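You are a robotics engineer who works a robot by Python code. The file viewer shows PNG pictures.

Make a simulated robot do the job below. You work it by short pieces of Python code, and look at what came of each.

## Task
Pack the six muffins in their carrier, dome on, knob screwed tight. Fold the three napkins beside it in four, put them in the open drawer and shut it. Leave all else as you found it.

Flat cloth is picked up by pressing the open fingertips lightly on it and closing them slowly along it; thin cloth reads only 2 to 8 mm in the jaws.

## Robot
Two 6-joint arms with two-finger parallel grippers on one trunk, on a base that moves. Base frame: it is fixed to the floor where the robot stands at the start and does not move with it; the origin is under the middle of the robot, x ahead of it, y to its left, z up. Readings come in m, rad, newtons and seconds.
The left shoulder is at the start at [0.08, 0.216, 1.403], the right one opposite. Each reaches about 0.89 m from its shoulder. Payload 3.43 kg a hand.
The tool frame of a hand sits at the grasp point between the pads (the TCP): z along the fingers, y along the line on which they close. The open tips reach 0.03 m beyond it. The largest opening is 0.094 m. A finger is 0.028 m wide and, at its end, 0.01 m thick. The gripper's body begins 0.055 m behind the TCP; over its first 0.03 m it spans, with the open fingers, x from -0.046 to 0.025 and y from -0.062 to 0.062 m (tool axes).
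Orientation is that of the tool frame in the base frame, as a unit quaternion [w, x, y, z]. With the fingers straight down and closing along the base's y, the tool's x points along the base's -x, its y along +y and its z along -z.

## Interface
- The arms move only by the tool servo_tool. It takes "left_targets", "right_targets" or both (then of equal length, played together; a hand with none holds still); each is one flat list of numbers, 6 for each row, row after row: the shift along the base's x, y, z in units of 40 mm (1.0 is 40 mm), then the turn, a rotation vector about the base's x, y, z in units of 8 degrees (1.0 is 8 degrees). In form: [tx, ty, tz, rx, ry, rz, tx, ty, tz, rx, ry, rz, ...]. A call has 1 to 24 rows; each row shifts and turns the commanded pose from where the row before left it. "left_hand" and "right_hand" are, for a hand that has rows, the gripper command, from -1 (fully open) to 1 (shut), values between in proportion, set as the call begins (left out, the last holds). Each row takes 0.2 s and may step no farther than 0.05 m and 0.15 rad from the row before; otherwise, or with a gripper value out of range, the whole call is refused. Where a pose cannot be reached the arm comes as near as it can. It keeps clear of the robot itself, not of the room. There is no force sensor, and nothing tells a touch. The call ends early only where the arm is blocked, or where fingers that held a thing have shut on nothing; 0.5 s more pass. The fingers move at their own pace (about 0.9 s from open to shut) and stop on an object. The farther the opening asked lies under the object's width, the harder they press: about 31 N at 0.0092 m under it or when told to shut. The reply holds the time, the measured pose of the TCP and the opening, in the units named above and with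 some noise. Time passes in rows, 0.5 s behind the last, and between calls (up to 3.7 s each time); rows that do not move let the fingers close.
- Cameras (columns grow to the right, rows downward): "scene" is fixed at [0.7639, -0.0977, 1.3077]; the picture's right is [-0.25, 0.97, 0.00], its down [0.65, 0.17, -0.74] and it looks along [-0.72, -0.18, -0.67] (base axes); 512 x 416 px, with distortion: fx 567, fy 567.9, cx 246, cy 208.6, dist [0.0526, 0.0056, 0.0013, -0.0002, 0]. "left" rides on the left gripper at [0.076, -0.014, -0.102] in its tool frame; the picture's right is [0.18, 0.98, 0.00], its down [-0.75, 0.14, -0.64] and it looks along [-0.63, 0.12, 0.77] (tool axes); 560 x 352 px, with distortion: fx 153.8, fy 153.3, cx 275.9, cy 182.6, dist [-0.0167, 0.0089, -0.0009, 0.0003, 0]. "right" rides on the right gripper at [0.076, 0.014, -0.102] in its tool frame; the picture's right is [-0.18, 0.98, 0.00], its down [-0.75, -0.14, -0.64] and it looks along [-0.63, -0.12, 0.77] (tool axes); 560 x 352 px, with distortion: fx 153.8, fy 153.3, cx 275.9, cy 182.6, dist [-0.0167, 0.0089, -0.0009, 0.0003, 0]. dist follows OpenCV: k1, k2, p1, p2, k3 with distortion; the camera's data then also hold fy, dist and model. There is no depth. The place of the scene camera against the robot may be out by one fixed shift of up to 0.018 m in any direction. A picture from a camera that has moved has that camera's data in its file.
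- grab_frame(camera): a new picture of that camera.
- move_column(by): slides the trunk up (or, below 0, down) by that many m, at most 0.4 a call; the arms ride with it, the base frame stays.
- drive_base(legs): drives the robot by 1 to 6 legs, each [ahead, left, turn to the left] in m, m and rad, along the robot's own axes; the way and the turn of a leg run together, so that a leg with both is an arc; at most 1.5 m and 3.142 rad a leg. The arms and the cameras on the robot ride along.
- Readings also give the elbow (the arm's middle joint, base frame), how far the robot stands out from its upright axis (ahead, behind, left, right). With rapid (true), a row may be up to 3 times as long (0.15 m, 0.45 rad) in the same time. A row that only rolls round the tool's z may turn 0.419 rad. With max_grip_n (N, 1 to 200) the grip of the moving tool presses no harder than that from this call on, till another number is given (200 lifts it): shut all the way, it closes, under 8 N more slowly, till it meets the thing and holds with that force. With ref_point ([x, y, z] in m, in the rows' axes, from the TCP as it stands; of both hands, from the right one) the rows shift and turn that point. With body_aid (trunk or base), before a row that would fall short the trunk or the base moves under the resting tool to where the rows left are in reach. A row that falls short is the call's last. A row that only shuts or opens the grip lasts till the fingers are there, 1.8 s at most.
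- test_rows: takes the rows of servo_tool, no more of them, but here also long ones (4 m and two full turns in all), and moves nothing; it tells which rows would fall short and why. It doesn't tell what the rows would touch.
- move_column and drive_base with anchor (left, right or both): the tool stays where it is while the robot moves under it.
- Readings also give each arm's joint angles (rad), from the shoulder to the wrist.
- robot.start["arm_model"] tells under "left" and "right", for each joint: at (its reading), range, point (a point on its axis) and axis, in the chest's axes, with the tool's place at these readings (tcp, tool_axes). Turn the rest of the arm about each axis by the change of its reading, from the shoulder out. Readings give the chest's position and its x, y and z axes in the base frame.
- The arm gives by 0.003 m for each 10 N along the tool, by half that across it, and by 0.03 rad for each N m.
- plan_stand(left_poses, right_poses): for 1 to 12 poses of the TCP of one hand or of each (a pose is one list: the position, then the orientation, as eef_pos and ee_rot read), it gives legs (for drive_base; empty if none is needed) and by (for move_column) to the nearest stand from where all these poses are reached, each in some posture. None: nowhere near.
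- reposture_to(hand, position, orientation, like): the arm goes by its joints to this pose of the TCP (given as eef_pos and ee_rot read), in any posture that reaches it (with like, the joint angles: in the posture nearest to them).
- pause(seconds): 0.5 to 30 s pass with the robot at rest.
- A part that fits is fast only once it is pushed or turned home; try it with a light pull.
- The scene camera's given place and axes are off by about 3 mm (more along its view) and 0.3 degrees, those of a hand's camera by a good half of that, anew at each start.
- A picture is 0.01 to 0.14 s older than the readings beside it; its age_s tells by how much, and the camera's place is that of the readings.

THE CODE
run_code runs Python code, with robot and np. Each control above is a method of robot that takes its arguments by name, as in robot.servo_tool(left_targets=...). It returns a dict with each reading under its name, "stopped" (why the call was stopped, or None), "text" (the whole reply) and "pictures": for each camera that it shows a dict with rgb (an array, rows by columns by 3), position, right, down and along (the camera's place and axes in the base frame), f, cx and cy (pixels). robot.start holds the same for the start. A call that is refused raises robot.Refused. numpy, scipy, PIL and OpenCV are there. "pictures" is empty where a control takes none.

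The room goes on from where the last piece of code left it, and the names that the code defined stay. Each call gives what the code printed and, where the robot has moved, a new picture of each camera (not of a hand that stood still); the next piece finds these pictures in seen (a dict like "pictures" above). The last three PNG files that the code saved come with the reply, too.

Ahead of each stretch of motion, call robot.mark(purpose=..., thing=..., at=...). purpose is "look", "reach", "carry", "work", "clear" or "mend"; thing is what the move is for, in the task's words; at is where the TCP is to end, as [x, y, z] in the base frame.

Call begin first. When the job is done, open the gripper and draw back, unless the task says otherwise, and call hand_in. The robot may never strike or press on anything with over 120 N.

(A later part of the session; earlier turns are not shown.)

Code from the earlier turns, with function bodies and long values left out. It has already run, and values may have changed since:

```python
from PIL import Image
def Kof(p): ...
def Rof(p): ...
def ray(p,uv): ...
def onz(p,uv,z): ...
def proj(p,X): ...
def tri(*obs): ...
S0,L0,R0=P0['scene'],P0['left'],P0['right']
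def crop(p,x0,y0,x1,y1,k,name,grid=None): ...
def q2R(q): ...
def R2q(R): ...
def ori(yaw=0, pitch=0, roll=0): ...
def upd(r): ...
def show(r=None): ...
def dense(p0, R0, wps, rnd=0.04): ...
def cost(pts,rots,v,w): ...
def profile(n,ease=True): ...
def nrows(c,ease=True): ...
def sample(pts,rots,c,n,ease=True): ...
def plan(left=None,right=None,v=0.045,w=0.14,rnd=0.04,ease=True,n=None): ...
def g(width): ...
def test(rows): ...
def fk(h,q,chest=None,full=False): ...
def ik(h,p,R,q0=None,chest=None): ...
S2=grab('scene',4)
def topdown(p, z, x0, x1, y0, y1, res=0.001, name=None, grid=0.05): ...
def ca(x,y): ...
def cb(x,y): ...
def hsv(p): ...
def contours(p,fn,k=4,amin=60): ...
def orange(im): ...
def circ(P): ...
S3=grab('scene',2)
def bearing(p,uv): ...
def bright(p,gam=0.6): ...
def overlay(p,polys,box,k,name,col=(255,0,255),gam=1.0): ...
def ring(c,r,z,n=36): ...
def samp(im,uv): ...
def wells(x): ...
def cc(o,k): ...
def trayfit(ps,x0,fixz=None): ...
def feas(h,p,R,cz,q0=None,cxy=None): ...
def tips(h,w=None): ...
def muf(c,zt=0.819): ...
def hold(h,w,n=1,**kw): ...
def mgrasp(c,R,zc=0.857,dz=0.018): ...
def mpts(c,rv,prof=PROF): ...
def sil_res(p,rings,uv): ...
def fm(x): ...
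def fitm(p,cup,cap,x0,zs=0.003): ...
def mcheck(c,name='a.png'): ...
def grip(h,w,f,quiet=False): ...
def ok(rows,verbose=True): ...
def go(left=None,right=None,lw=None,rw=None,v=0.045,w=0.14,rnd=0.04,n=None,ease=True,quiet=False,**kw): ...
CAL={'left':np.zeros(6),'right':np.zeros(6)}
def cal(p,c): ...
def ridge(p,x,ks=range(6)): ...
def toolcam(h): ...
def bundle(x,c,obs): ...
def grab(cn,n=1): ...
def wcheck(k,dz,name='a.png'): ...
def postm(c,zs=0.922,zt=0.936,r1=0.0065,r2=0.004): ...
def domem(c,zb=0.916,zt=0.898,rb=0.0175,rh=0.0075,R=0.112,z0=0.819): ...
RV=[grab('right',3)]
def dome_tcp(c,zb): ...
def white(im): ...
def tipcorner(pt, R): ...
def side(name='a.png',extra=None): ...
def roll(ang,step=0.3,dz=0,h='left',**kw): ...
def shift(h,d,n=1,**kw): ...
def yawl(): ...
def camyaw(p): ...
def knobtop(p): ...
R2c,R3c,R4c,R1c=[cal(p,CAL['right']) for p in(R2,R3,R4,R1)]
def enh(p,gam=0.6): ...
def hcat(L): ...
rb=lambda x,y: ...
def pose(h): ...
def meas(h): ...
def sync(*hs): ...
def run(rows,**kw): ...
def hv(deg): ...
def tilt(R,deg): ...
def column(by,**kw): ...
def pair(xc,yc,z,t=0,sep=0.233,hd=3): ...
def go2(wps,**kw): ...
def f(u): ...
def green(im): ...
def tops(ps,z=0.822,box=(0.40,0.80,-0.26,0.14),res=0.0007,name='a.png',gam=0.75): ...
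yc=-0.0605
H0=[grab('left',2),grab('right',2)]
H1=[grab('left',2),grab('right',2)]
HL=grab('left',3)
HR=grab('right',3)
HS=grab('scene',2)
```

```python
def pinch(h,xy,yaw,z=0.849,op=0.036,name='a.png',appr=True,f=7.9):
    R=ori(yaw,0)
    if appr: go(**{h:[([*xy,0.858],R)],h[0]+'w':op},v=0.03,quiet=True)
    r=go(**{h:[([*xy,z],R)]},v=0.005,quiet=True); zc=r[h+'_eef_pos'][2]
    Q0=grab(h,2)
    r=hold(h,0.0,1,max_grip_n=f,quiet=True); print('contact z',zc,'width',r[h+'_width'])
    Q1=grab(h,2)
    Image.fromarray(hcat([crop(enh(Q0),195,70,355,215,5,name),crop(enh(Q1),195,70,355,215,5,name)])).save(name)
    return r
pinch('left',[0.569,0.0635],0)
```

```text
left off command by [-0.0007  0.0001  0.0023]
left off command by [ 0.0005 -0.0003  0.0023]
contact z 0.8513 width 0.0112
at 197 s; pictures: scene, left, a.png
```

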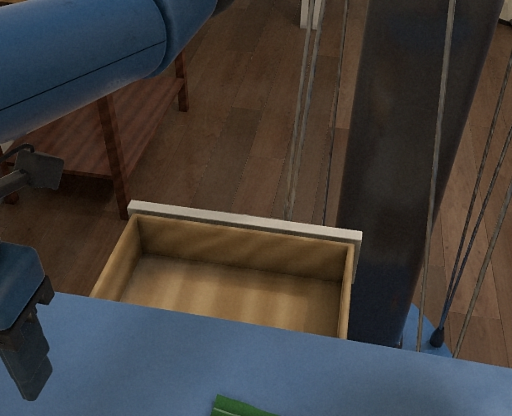

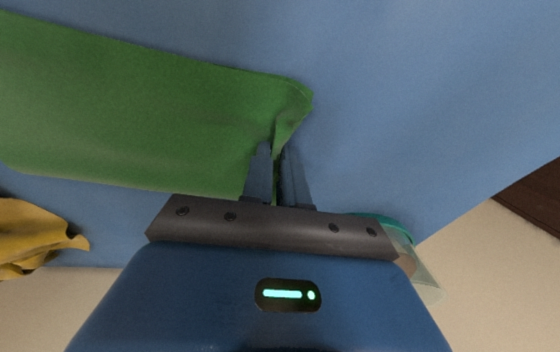

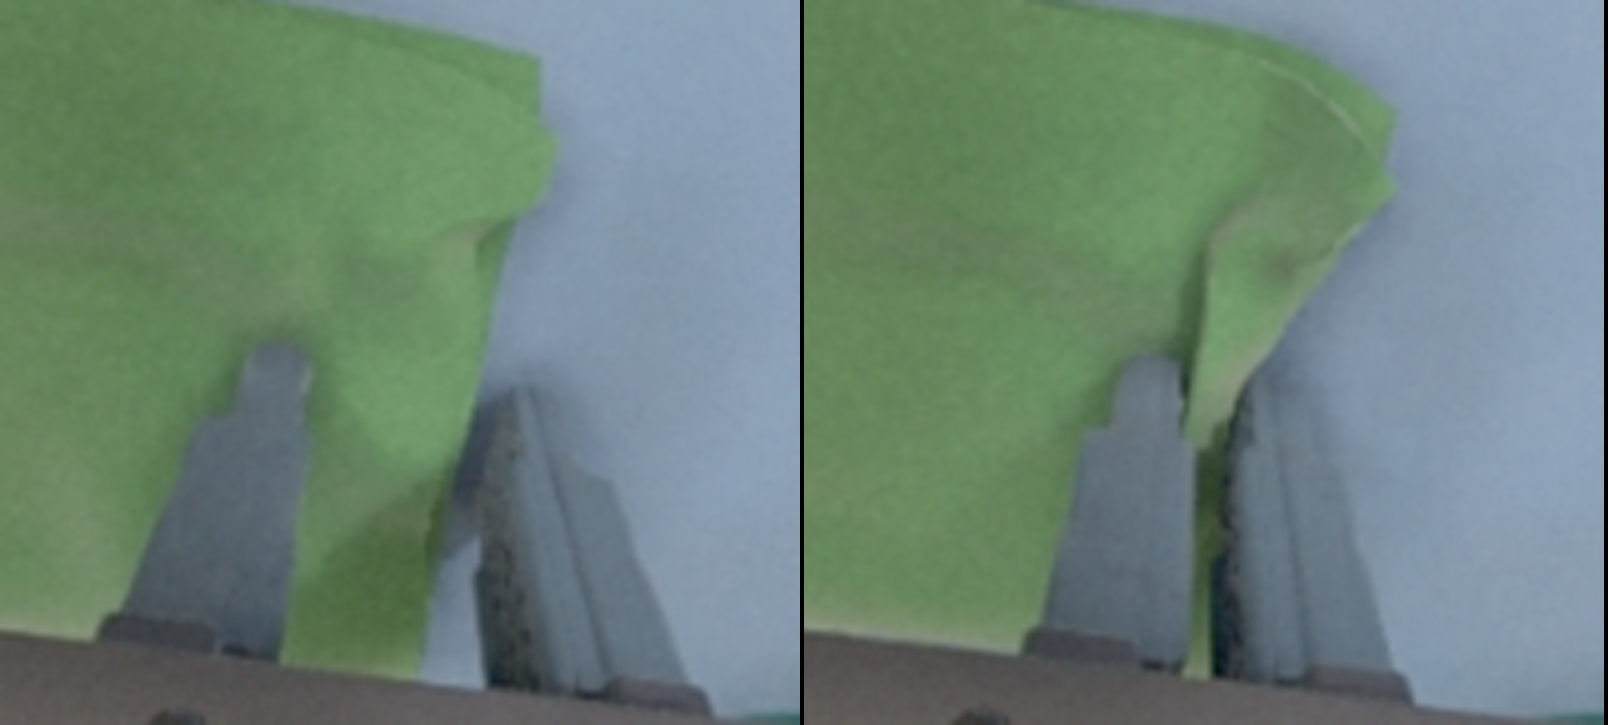

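```python
HR=grab('right',3)
def outline(p,fn,z=0.8225,amin=300):
    cs=[c_ for c_ in contours(p,fn,amin=amin) if c_[:,1].mean()<240]
    c_=max(cs,key=len); return onz(p,c_,z)
O=outline(HR,green); m=(O[:,0]>0.53)&(O[:,0]<0.61)&(O[:,1]<-0.1); yr=np.median(O[m,1]); print('right end',yr,O[O[:,1]<-0.15,0].min(),O[O[:,1]<-0.15,0].max())
def arc(y0,yr,x,R,sgn=-1,end=0.020,hz=0.8513,hend=0.018):
    yf=yr-sgn*0.134; r=abs(y0-yf)-0.014; w=[]
    for a in(28,60,90,120,150): w.append(([x,yf-sgn*r*np.cos(np.radians(a)),hz+r*np.sin(np.radians(a))],R))
    w.append(([x,yr-sgn*end,hz+hend],R)); return w
w=arc(0.0635,yr,0.569,ori(0,0),end=0.026); print([np.round(a[0],3) for a in w])
robot.mark(purpose='work',thing='green napkin',at=np.round(w[-1][0],3).tolist())
go(left=w,lw=0.0,max_grip_n=200,v=0.025,rnd=0.02)
HL=grab('left',3);HR=grab('right',3);HS=grab('scene',2)
Image.fromarray(hcat([crop(enh(HL,0.7),200,20,460,220,3,'b.png'),crop(enh(HR,0.7),340,0,560,200,3,'b.png')])).save('b.png')
tops([HL,HR],box=(0.44,0.72,-0.26,0.04),res=0.0005)
```

```text
right end -0.18813237278012673 0.5028240114487097 0.6383197970970023
[array([0.569, 0.037, 0.9  ]), array([ 0.569, -0.002,  0.941]), array([ 0.569, -0.054,  0.955]), array([ 0.569, -0.106,  0.941]), array([ 0.569, -0.144,  0.903]), array([ 0.569, -0.162,  0.869])]
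t 200.5 stopped None
  left [0.5684, -0.162, 0.8695] ypr [-0.1  0.2 -0.1] w 0.0077 q [-0.73, 0.478, 0.0, 0.883, -0.002, -1.358, 0.733] elb [0.342, 0.042, 1.177]
  right [0.5741, -0.3302, 0.9393] ypr [ 0.1 -0.1  0.1] w 0.04 q [0.188, 0.093, 0.0, 1.66, 0.0, -1.754, -0.194] elb [0.261, -0.269, 1.124]
at 201 s; pictures: scene, left, b.png, a.png
```

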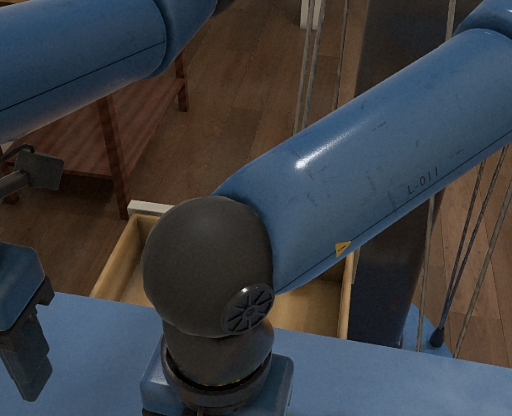

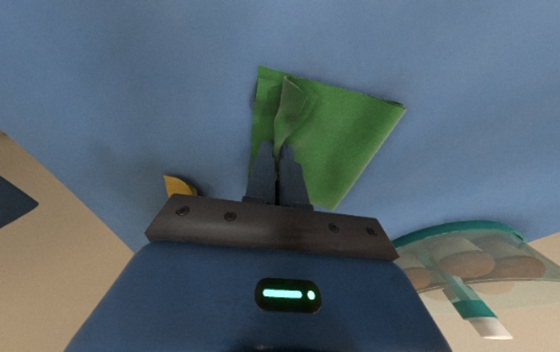

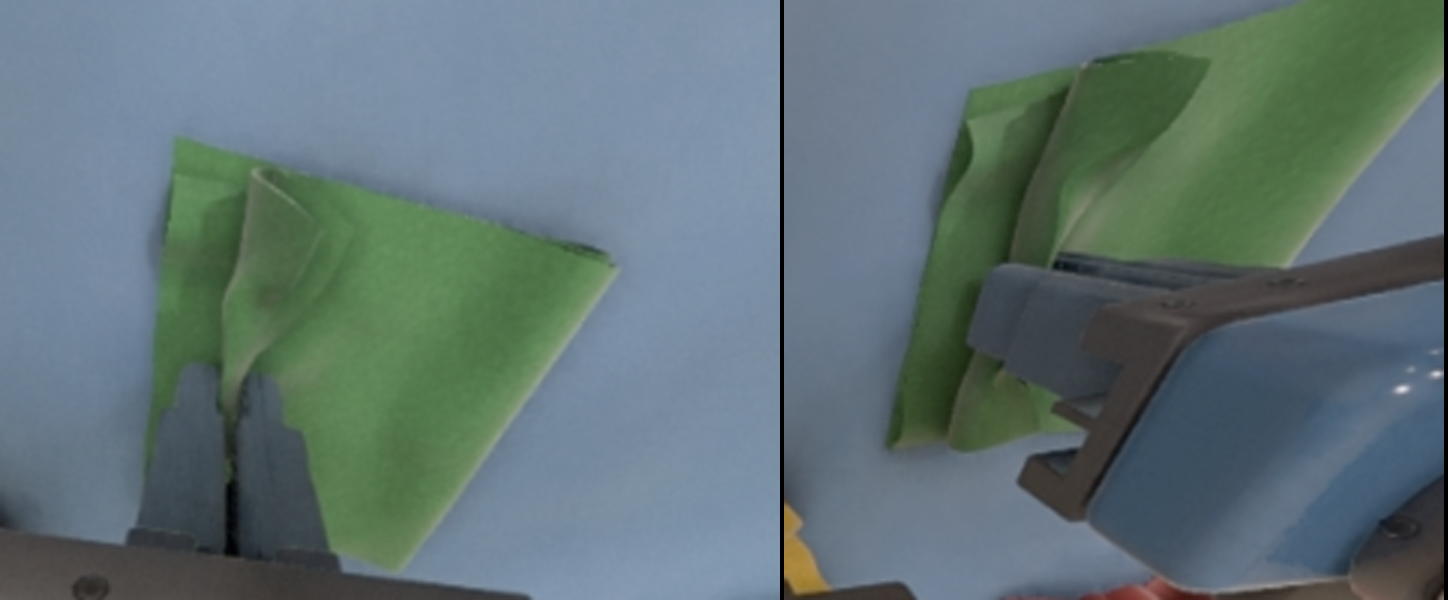

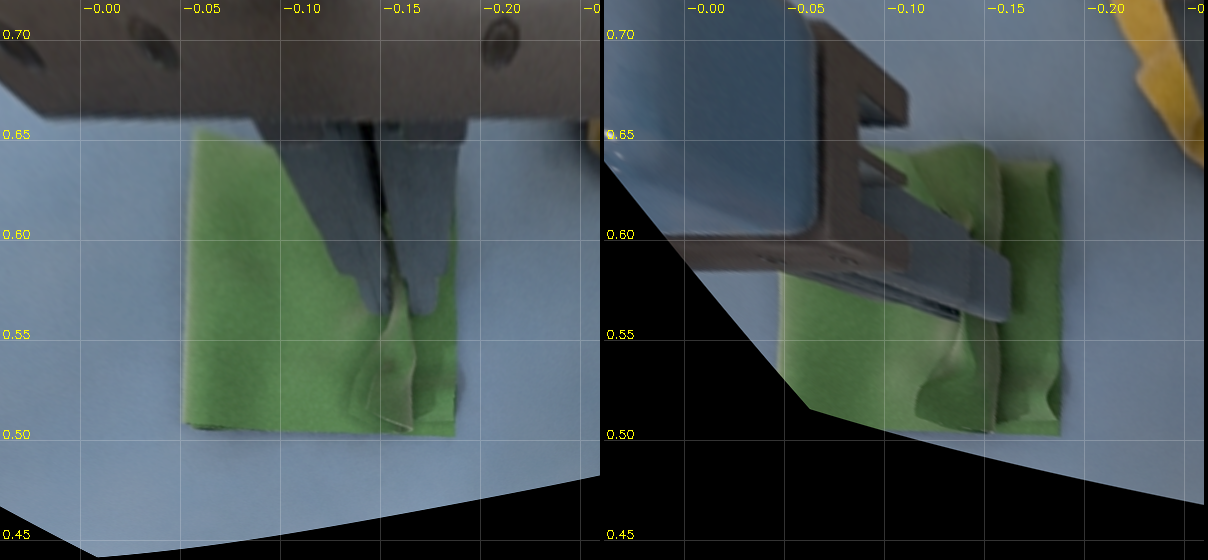

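```python
go(left=[([0.569,-0.176,0.866],ori(0,0))],lw=0.04,v=0.008)
HL=grab('left',3);HR=grab('right',3)
Image.fromarray(hcat([crop(enh(HL,0.7),200,20,460,220,3,'b.png'),crop(enh(HR,0.7),340,0,560,200,3,'b.png')])).save('b.png')
```

```text
t 201.7 stopped None
  left [0.5687, -0.1754, 0.8662] ypr [-0.1  0.2 -0.1] w 0.0397 q [-0.749, 0.525, 0.0, 0.792, -0.002, -1.314, 0.752] elb [0.35, 0.029, 1.187]
  right [0.5741, -0.3302, 0.9393] ypr [ 0.1 -0.1  0.1] w 0.04 q [0.188, 0.093, 0.0, 1.66, 0.0, -1.754, -0.194] elb [0.261, -0.269, 1.124]
at 202 s; pictures: scene, left, b.png
```

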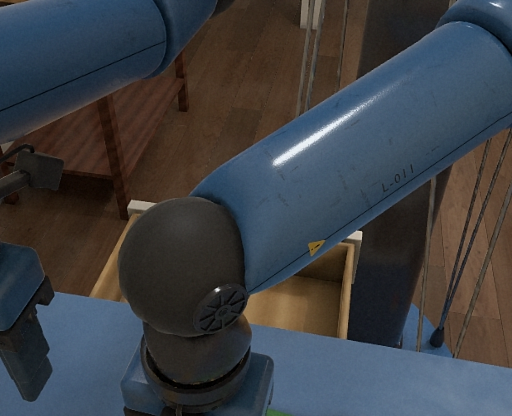

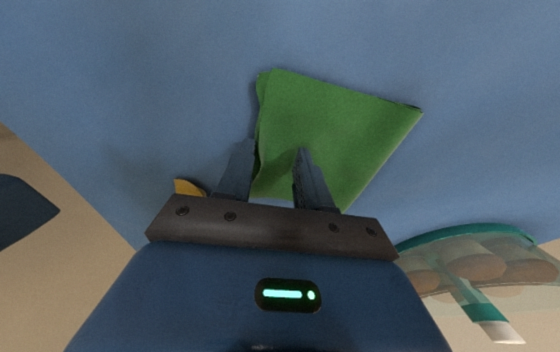

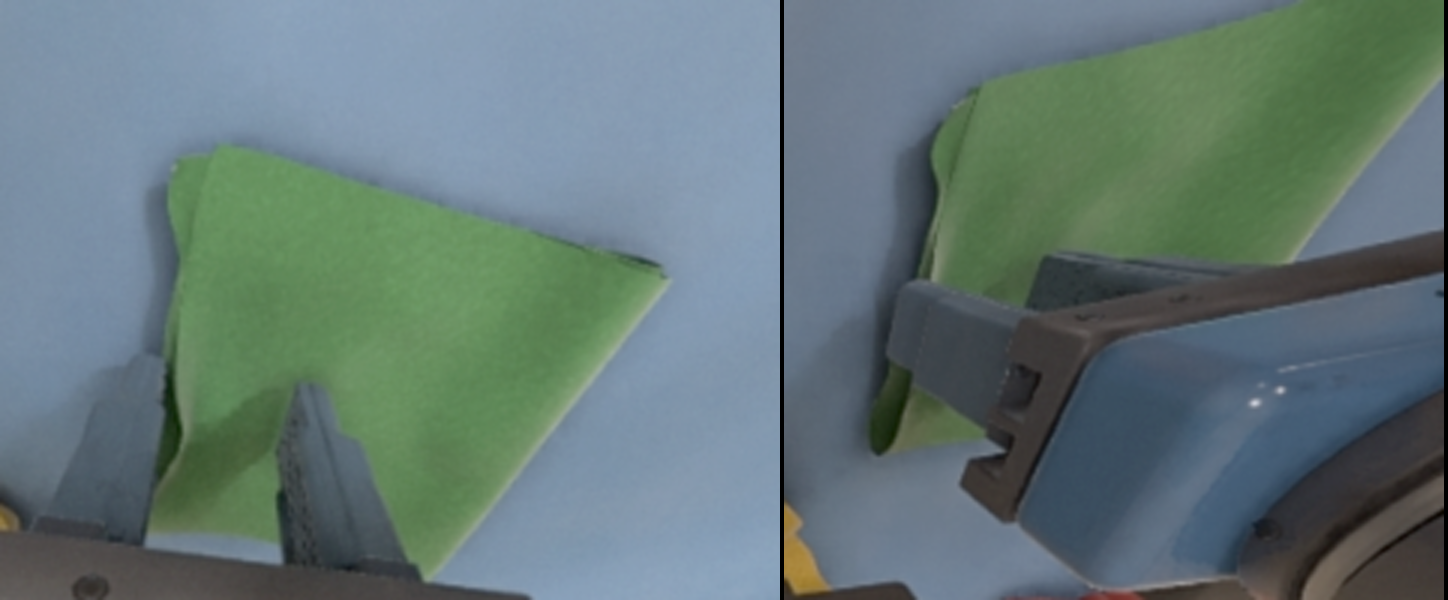

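```python
S4=cal(S3,CAL['scene']); Sx=grab('scene',2)
Sn=cal(S3,CAL['scene'])
crop(enh(Sn,0.7),80,185,380,350,5,'a.png',20)
tops([RV[-1] if False else Sn],z=0.785,box=(0.18,0.46,-0.44,-0.04),res=0.0005,name='b.png')
S2c=cal(S2,CAL['scene'])
print('inner top corner (before nudge)',tri((S2c,(142,210)),(R1c,(312.5,61)),(cal(R0,CAL['right']),(331.5,64))))
print('front top',tri((S2c,(133,199)),(cal(R0,CAL['right']),(317,58)),(R1c,(300,56))))
```

```text
inner top corner (before nudge) (array([ 0.2364, -0.3758,  0.7776]), [array([-0.2, -0. ]), array([ 0.5, -0.4]), array([-0.5,  0.5])])
front top (array([ 0.2275, -0.3927,  0.7862]), [array([-0.9,  0.1]), array([-1.8, -0.6]), array([ 1.9, -0.3])])
at 202 s; pictures: a.png, b.png
```

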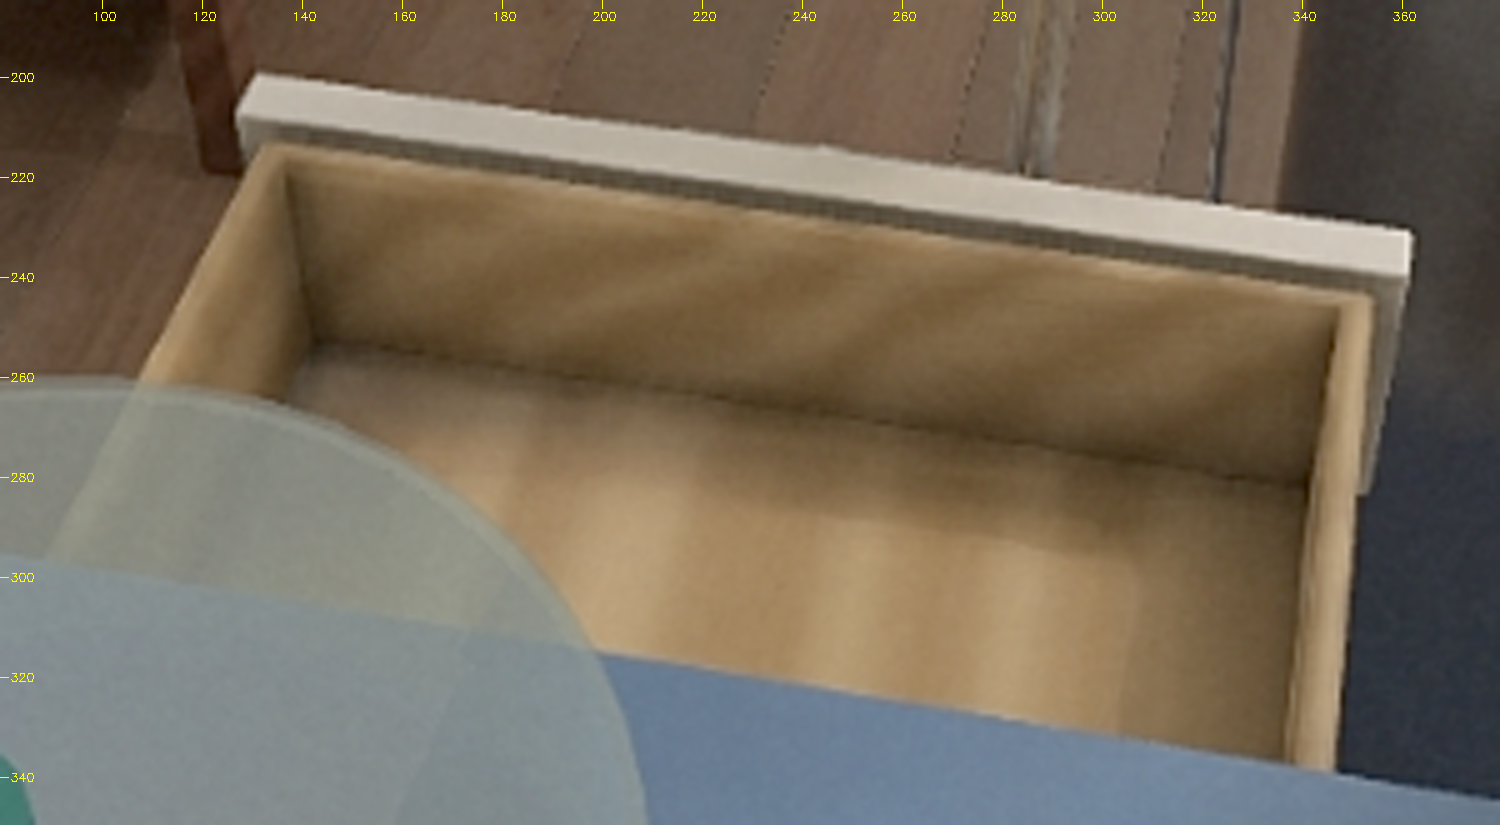

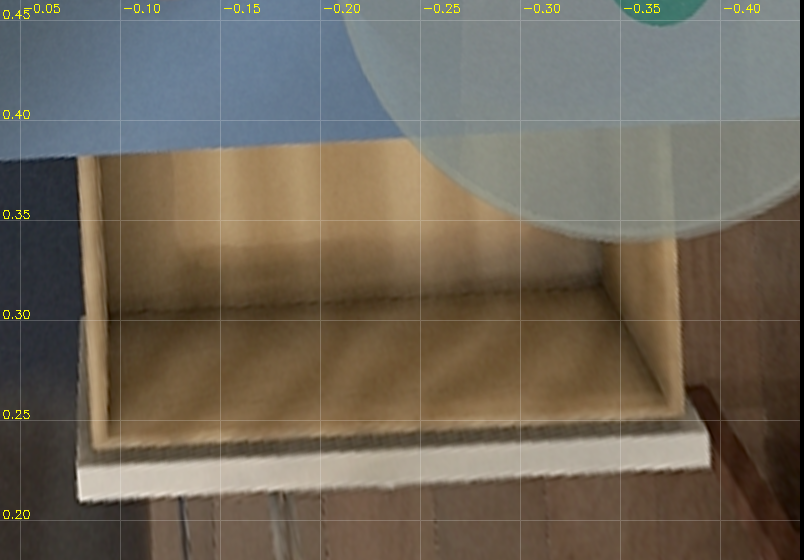

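```python
d5=cc((80,185),5)
tr=onz(Sn,d5(286,175),0.778); tl=onz(Sn,d5(1338,312),0.778); print(tr,tl,np.linalg.norm(tr-tl))
for z in(0.70,0.705,0.71,0.715): print(z,onz(Sn,d5(313,342),z),onz(Sn,d5(1308,487),z))
print('front outer top',onz(Sn,[d5(257,72),d5(1411,231)],0.788),'bottom',[onz(Sn,d5(1366,492),z) for z in(0.68,0.69,0.70)])
DU=np.array([*hv(3),0]); DVv=np.array([*hv(93),0])
# test path for right hand
for yaw in(3,):
    R=ori(yaw,0)
    wps=[([0.569,-0.175,0.90],ori(0,0)),([0.569,-0.175,0.85],ori(0,0)),([0.55,-0.16,0.98],ori(0,0)),([0.40,-0.14,0.99],ori(0,8)),([0.325,-0.12,0.96],R),([0.325,-0.12,0.86],R),([0.33,-0.24,0.745],R),([0.335,-0.36,0.745],R)]
    ok(plan(right=wps,left=[([0.62,0.1,0.95],ori(0,10))]))
```

```text
[ 0.2564 -0.3748  0.778 ] [ 0.2366 -0.094   0.778 ] 0.2815491342047704
0.7 [ 0.2455 -0.3816  0.7   ] [ 0.2278 -0.0941  0.7   ]
0.705 [ 0.2498 -0.3792  0.705 ] [ 0.2323 -0.0941  0.705 ]
0.71 [ 0.2541 -0.3768  0.71  ] [ 0.2367 -0.094   0.71  ]
0.715 [ 0.2584 -0.3744  0.715 ] [ 0.2411 -0.094   0.715 ]
front outer top [[ 0.2295 -0.3932  0.788 ]
 [ 0.2126 -0.0793  0.788 ]] bottom [array([ 0.2078, -0.0779,  0.68  ]), array([ 0.2167, -0.0781,  0.69  ]), array([ 0.2256, -0.0784,  0.7   ])]
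22 rows: right hand would fall short: row 3, 4, 20, 21, 22 (row 3: the arm would meet the other arm; short by 0.008 m and 0.0 rad; no clear posture reaches the last pose from here; it does with the base 0.0 m ahead and 0.1 to the left; it does with the tool turned by [-0.262, -0.017, 0.0] rad about the base axes; with body_aid the robot looks for a place from which the rows are in reach)
at 202 s; pictures: scene
```

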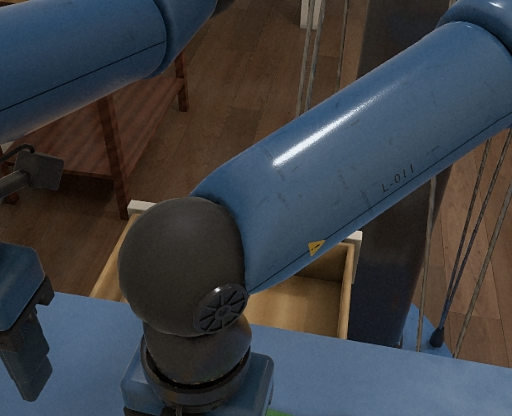

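```python
def tpose(h,pts,verbose=True,other=None):
    # test a coarse path of poses with long rows
    p,R=pose(h); rows=[]
    for q,Q in pts:
        rows.append(np.r_[(np.array(q)-p)/0.04,(Q*R.inv()).as_rotvec()/np.radians(8)]); p,R=np.array(q),Q
    r=robot.test_rows(**{h+'_targets':[round(float(x),5) for x in np.ravel(rows)]}); t=r['text']
    if verbose: print(t[:330])
    return 'every row is in reach' in t
for y in(-0.13,-0.18,-0.24,-0.30,-0.35):
    for z in(0.86,0.75):
        x=0.335
        print(y,z,np.round(ik('right',np.array([x,y,z]),ori(3,0),q0=[0,-0.3,0,1.5,0,-1.2,0])[0],2),end=' ')
        tpose('right',[([0.45,-0.35,0.95],ori(0,0)),([x,y,0.93],ori(3,0)),([x,y,z],ori(3,0))])
```

```text
-0.13 0.86 [-0.73 -0.44  0.    1.9  -0.   -1.46  0.67] every row is in reach
-0.13 0.75 [-0.73 -0.32  0.    1.45 -0.   -1.12  0.67] every row is in reach
-0.18 0.86 [-0.49 -0.52  0.    1.94 -0.   -1.42  0.44] every row is in reach
-0.18 0.75 [-0.49 -0.39  0.    1.49 -0.   -1.1   0.44] every row is in reach
-0.24 0.86 [-0.12 -0.57  0.    1.97 -0.   -1.4   0.06] every row is in reach
-0.24 0.75 [-0.12 -0.43  0.    1.52 -0.   -1.08  0.06] every row is in reach
-0.3 0.86 [ 0.3  -0.55  0.    1.96 -0.   -1.41 -0.35] right hand would fall short: row 2, 3 (row 2: the arm would meet the robot's body; short by 0.024 m and 0.017 rad; no clear posture reaches the last pose from here; it does with the base -0.071 m ahead and 0.071 to the left; it does with the tool turned by [-0.262, -0.017, 0.0] rad about the base axes; with body_aid the robot lo
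-0.3 0.75 [ 0.3  -0.42  0.    1.51 -0.   -1.09 -0.35] right hand would fall short: row 2, 3 (row 2: the arm would meet the robot's body; short by 0.024 m and 0.017 rad; another posture of the arm reaches the last pose; with body_aid the robot looks for a place from which the rows are in reach)
-0.35 0.86 [ 0.58 -0.49  0.    1.93 -0.   -1.44 -0.64] right hand would fall short: row 2, 3 (row 2: the arm would meet the robot's body; short by 0.058 m and 0.035 rad; no clear posture reaches the last pose from here; it does with the base -0.071 m ahead and 0.071 to the left; it does with the tool turned by [-0.262, -0.017, 0.0] rad about the base axes; with body_aid the robot lo
-0.35 0.75 [ 0.58 -0.37  0.    1.48 -0.   -1.11 -0.64] right hand would fall short: row 2, 3 (row 2: the arm would meet the robot's body; short by 0.058 m and 0.035 rad; no clear posture reaches the last pose from here; it does with the base 0.0 m ahead and 0.1 to the left; it does with the tool turned by [-0.262, -0.017, 0.0] rad about the base axes; with body_aid the robot looks f
at 202 s; pictures: scene
```

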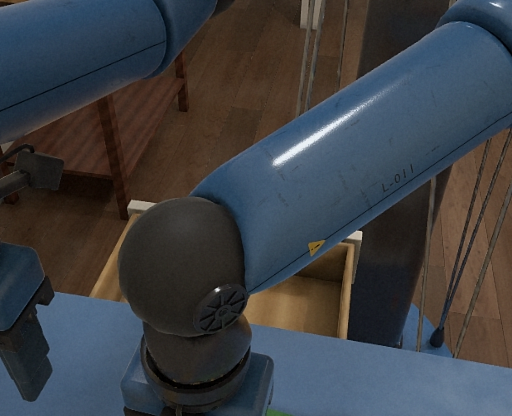

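```python
robot.mark(purpose='reach',thing='green napkin',at=[0.569,-0.175,0.851])
go(left=[([0.569,-0.172,0.905],ori(0,0)),([0.60,0.05,0.96],ori(0,10))],right=[([0.572,-0.32,0.915],ori(0,0)),([0.569,-0.19,0.905],ori(0,0)),([0.569,-0.175,0.892],ori(0,0))],rw=0.044,rnd=0.025)
HL=grab('left',3);HR=grab('right',3)
tops([HL,HR],box=(0.46,0.70,-0.24,0.0),res=0.0004,z=0.824)
```

```text
t 203.8 stopped None
  left [0.5997, 0.0502, 0.9595] ypr [-0.3  9.8  0. ] w 0.0397 q [-0.319, 0.101, 0.0, 1.703, -0.052, -1.641, 0.311] elb [0.264, 0.152, 1.124]
  right [0.5689, -0.1754, 0.8917] ypr [ 0.1 -0.2  0.2] w 0.044 q [-0.213, 0.084, 0.0, 1.52, 0.003, -1.607, 0.208] elb [0.258, -0.242, 1.123]
at 204 s; pictures: scene, right, left, a.png
```

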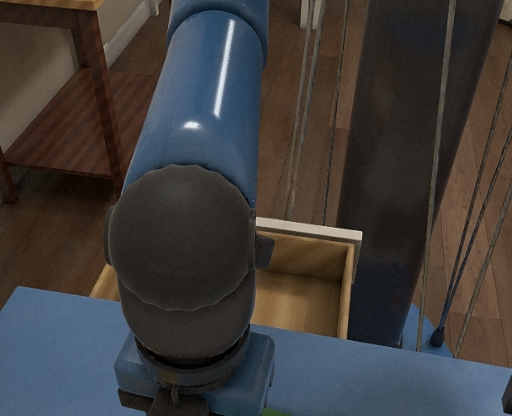

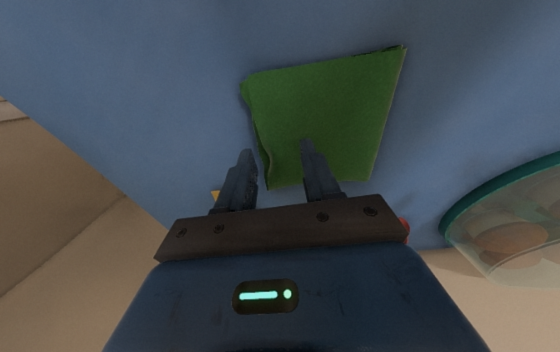

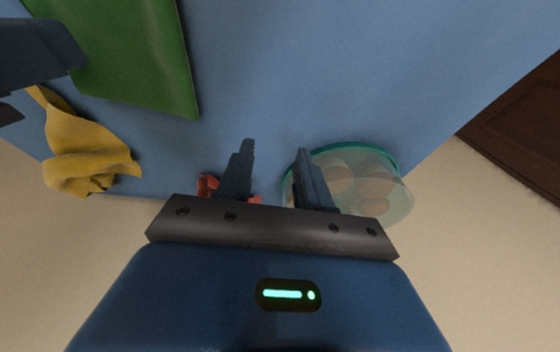

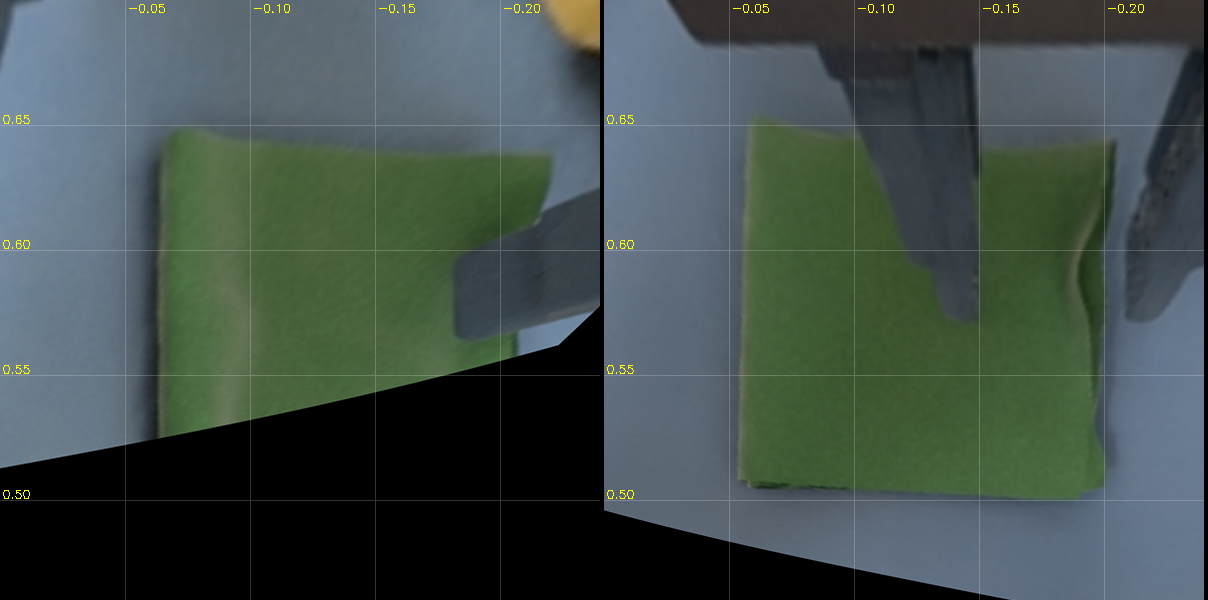

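```python
pinch('right',[0.569,-0.179],-2,op=0.05)
HL=grab('left',2); crop(enh(HL,0.7),0,0,240,160,4,'b.png')
```

```text
right off command by [-0.0003  0.      0.0032]
right off command by [0.0012 0.0008 0.0034]
contact z 0.8522 width 0.0065
at 209 s; pictures: scene, right, a.png, b.png
```

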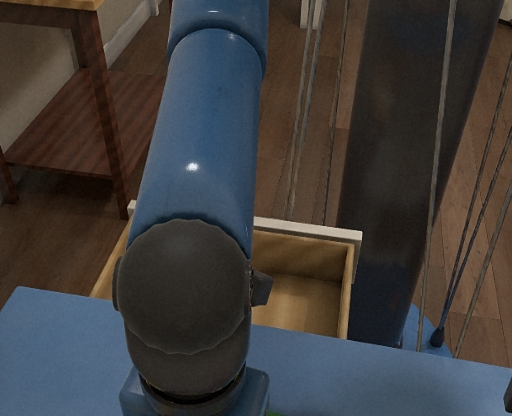

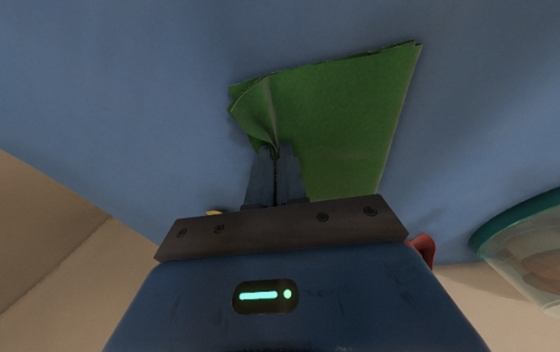

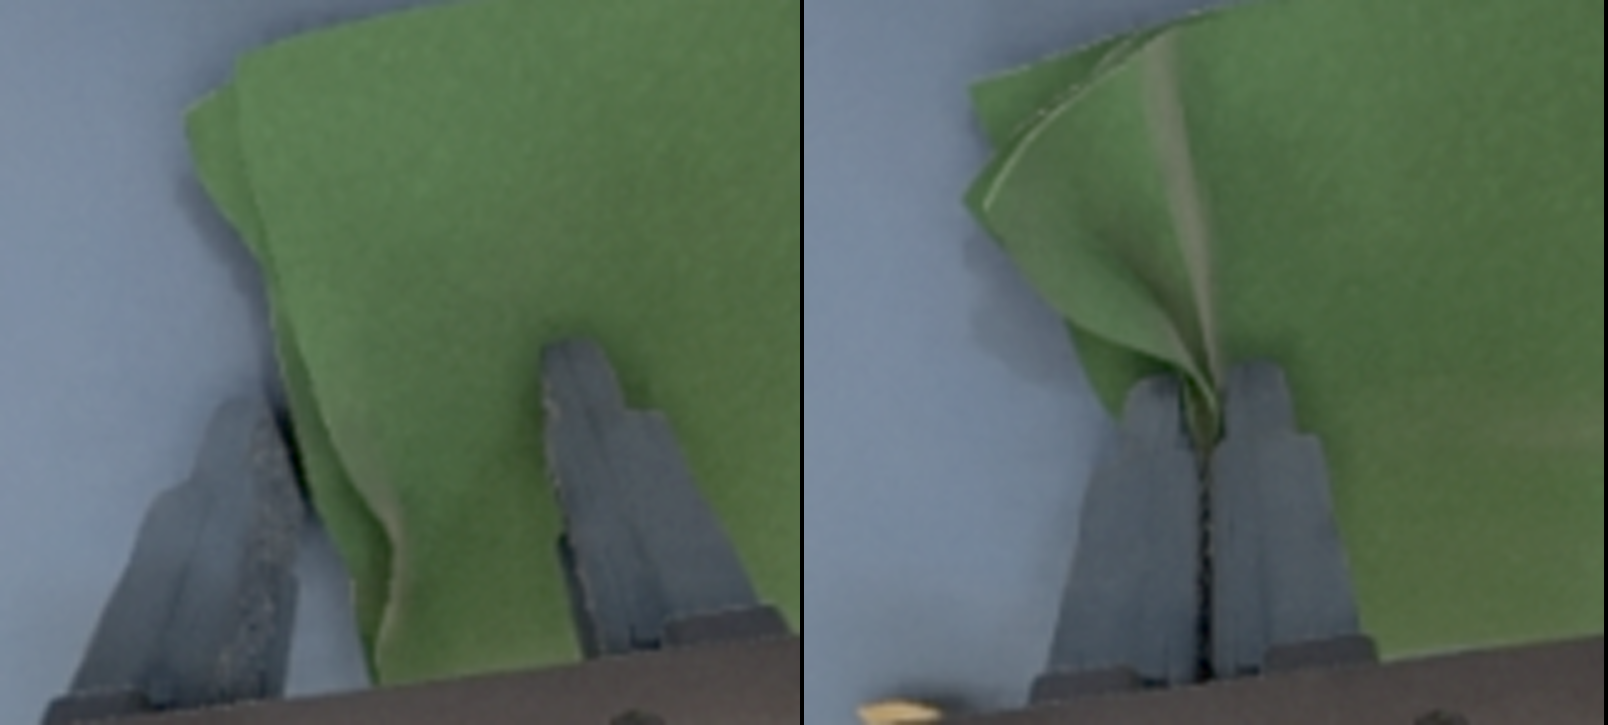

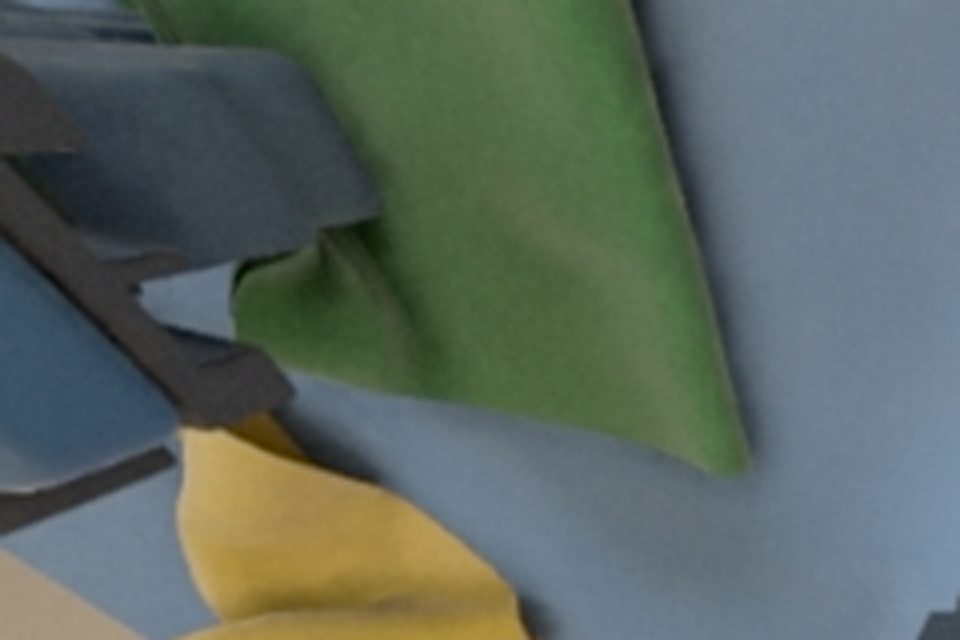

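```python
robot.mark(purpose='carry',thing='green napkin',at=[0.33,-0.24,0.755])
go(right=[([0.569,-0.175,0.872],ori(-2,0))],v=0.012,rw=0.0,max_grip_n=200)
HR=grab('right',3); HL=grab('left',2)
crop(enh(HR,0.6),195,30,435,215,6,'a.png')
```

```text
t 210.5 stopped None
  left [0.5998, 0.0508, 0.9603] ypr [-0.3  9.8  0. ] w 0.0397 q [-0.319, 0.101, 0.0, 1.705, -0.054, -1.642, 0.311] elb [0.264, 0.152, 1.125]
  right [0.5686, -0.1752, 0.8715] ypr [-1.9  0.  -0.2] w 0.0062 q [-0.218, 0.089, 0.0, 1.452, -0.003, -1.541, 0.248] elb [0.259, -0.241, 1.124]
at 210 s; pictures: scene, right, a.png
```

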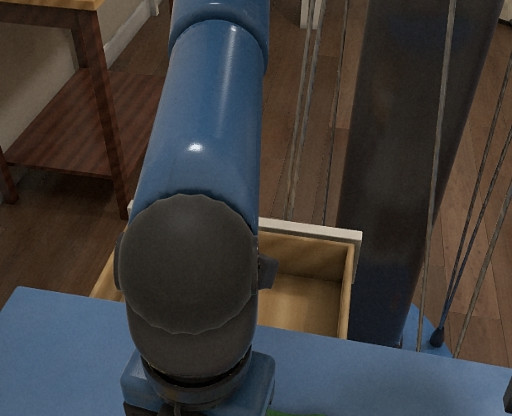

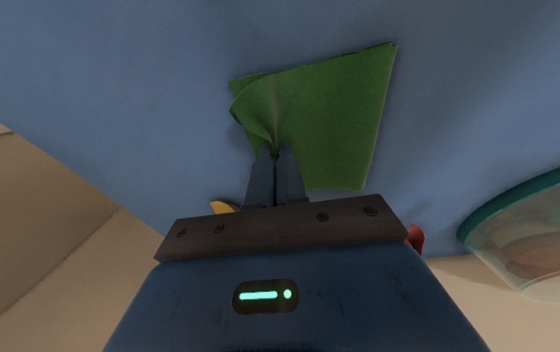

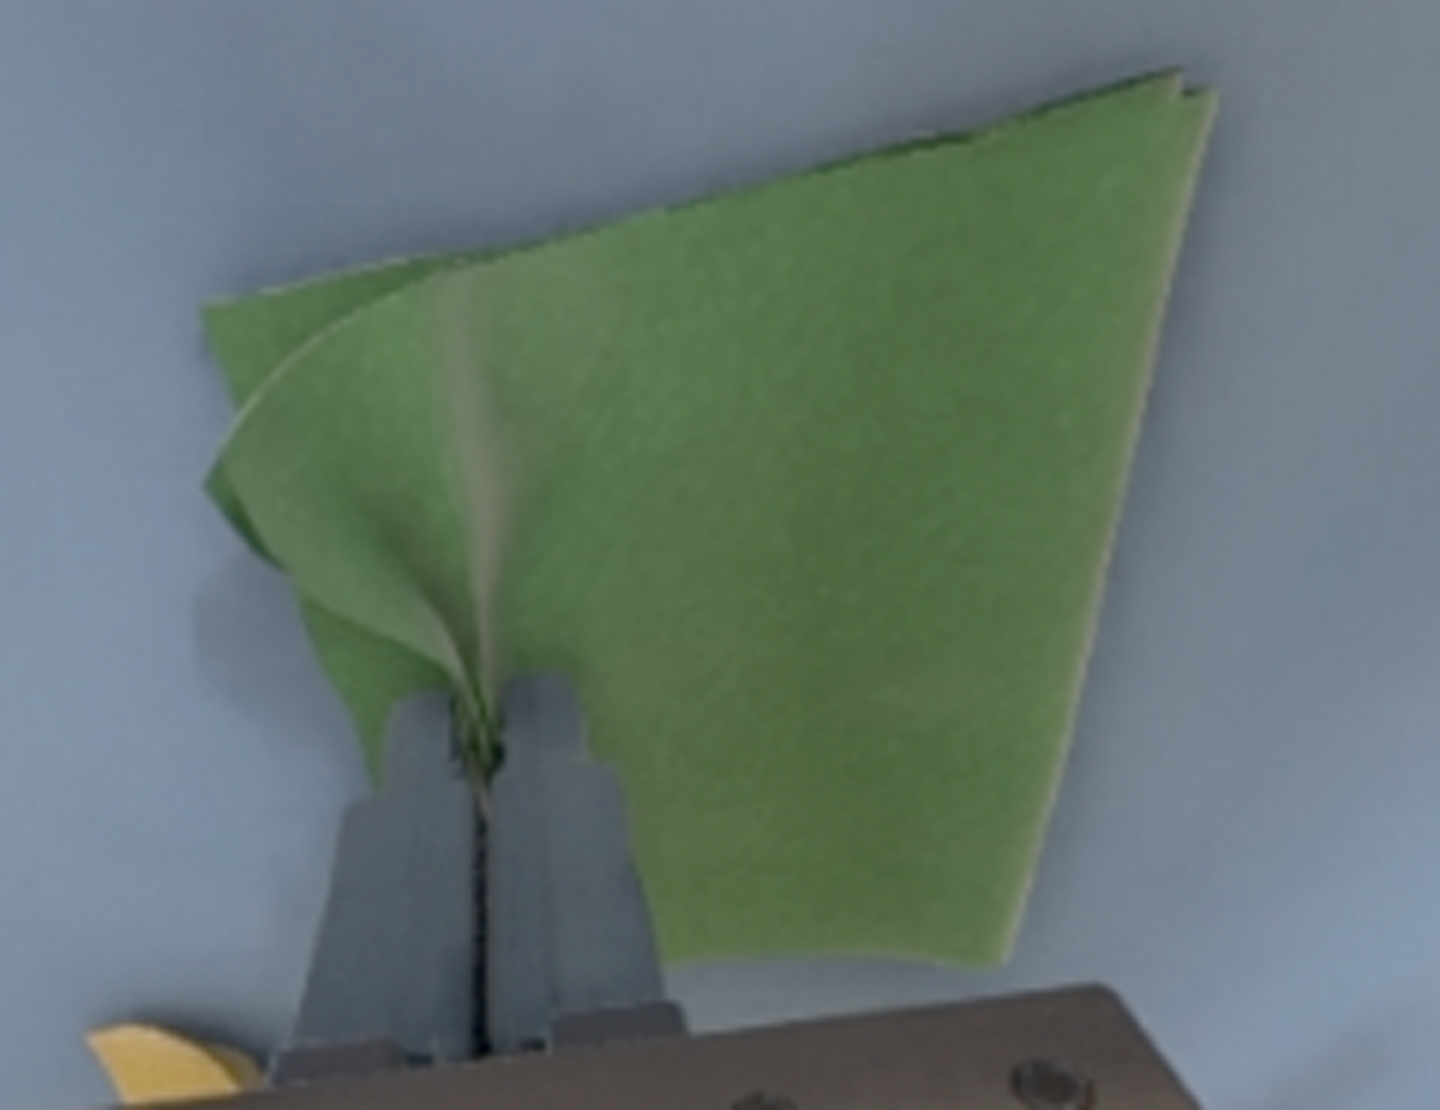

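```python
robot.mark(purpose='mend',thing='green napkin',at=[0.569,-0.08,0.852])
go(right=[([0.569,-0.177,0.860],ori(-2,0))],v=0.012,quiet=True)
go(right=[([0.569,-0.183,0.864],ori(-2,0))],v=0.006,rw=0.046,quiet=True)
go(right=[([0.569,-0.183,0.89],ori(-2,0)),([0.572,-0.082,0.89],ori(-2,0))],v=0.04,rnd=0.015,left=[([0.62,0.09,0.96],ori(-10,10))])
HR=grab('right',3); HL=grab('left',2)
tops([HL,HR],box=(0.46,0.70,-0.24,0.0),res=0.0004,z=0.824)
for y,z,rl in((-0.345,0.875,-20),(-0.345,0.875,-25),(-0.33,0.86,-20),(-0.30,0.82,-12),(-0.345,0.98,-25)):
    print(y,z,rl,end=' '); tpose('right',[([0.45,-0.33,0.97],ori(0,5)),([0.338,y,z],ori(3,0,rl))])
```

```text
t 213.4 stopped None
  left [0.6194, 0.0906, 0.9596] ypr [-10.2  10.3  -0.1] w 0.0397 q [-0.194, 0.119, 0.0, 1.681, -0.002, -1.621, 0.019] elb [0.272, 0.16, 1.126]
  right [0.572, -0.0818, 0.8889] ypr [-1.9 -0.1 -0.2] w 0.0462 q [-0.435, 0.178, 0.0, 1.393, -0.002, -1.574, 0.464] elb [0.284, -0.214, 1.131]
-0.345 0.875 -20 every row is in reach
-0.345 0.875 -25 every row is in reach
-0.33 0.86 -20 every row is in reach
-0.3 0.82 -12 every row is in reach
-0.345 0.98 -25 every row is in reach
at 213 s; pictures: scene, right, left, a.png
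```

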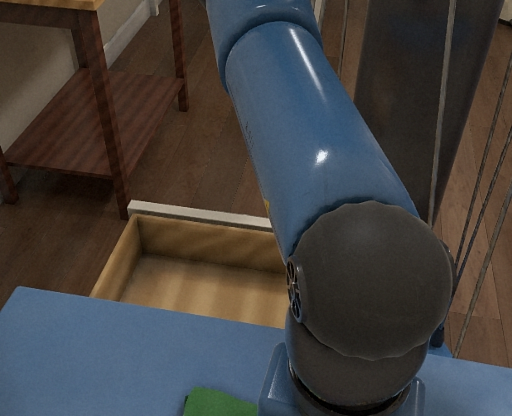

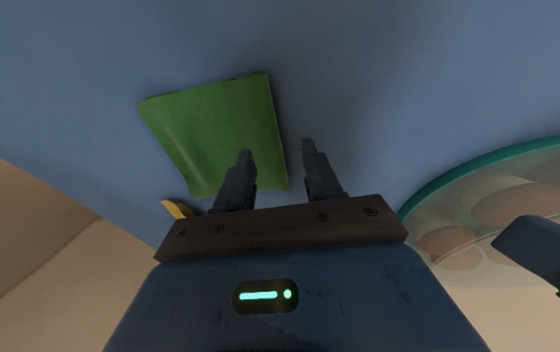

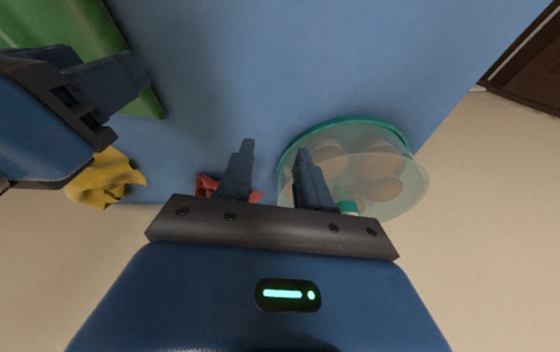

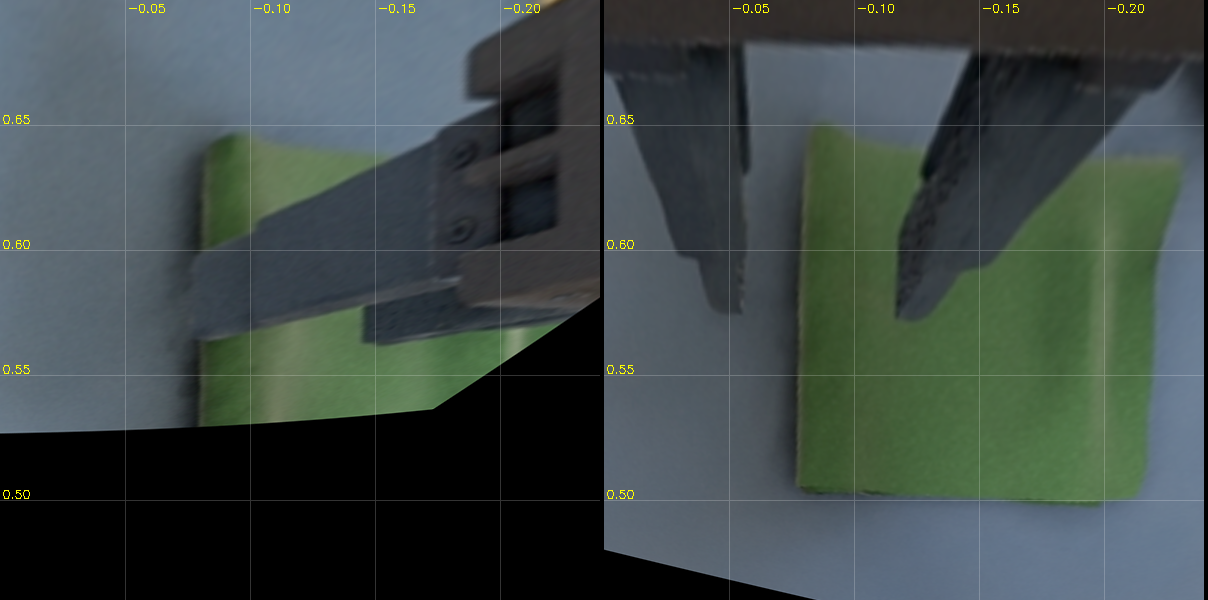

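```python
robot.mark(purpose='reach',thing='green napkin',at=[0.571,-0.096,0.852])
go(right=[([0.571,-0.096,0.872],ori(-1,0)),([0.571,-0.096,0.858],ori(-1,0))],v=0.03,quiet=True,rnd=0.005)
pinch('right',[0.571,-0.096],-1,op=0.046,appr=False,z=0.8495)
robot.mark(purpose='carry',thing='green napkin',at=[0.335,-0.245,0.757])
go(right=[([0.571,-0.10,0.875],ori(-1,0))],v=0.015,rw=0.0,max_grip_n=200)
HR=grab('right',3); HL=grab('left',2)
Image.fromarray(hcat([crop(enh(HR,0.6),110,30,350,215,4,'b.png'),crop(enh(HL,0.6),0,0,220,185,4,'b.png')])).save('b.png')
```

```text
right off command by [ 0.0004  0.0004 -0.0012]
right off command by [0.0003 0.0008 0.0022]
right off command by [0.0007 0.0007 0.0026]
contact z 0.8517 width 0.0124
t 220.0 stopped None
  left [0.62, 0.0908, 0.9597] ypr [-10.1  10.2  -0.1] w 0.0397 q [-0.192, 0.119, 0.0, 1.681, -0.002, -1.621, 0.021] elb [0.273, 0.16, 1.126]
  right [0.5712, -0.1003, 0.8738] ypr [-1.1 -0.3  0.1] w 0.0056 q [-0.393, 0.161, 0.0, 1.368, 0.003, -1.532, 0.408] elb [0.28, -0.22, 1.13]
right off command by [ 0.0002 -0.0003 -0.0012]
at 220 s; pictures: scene, right, a.png, b.png
```

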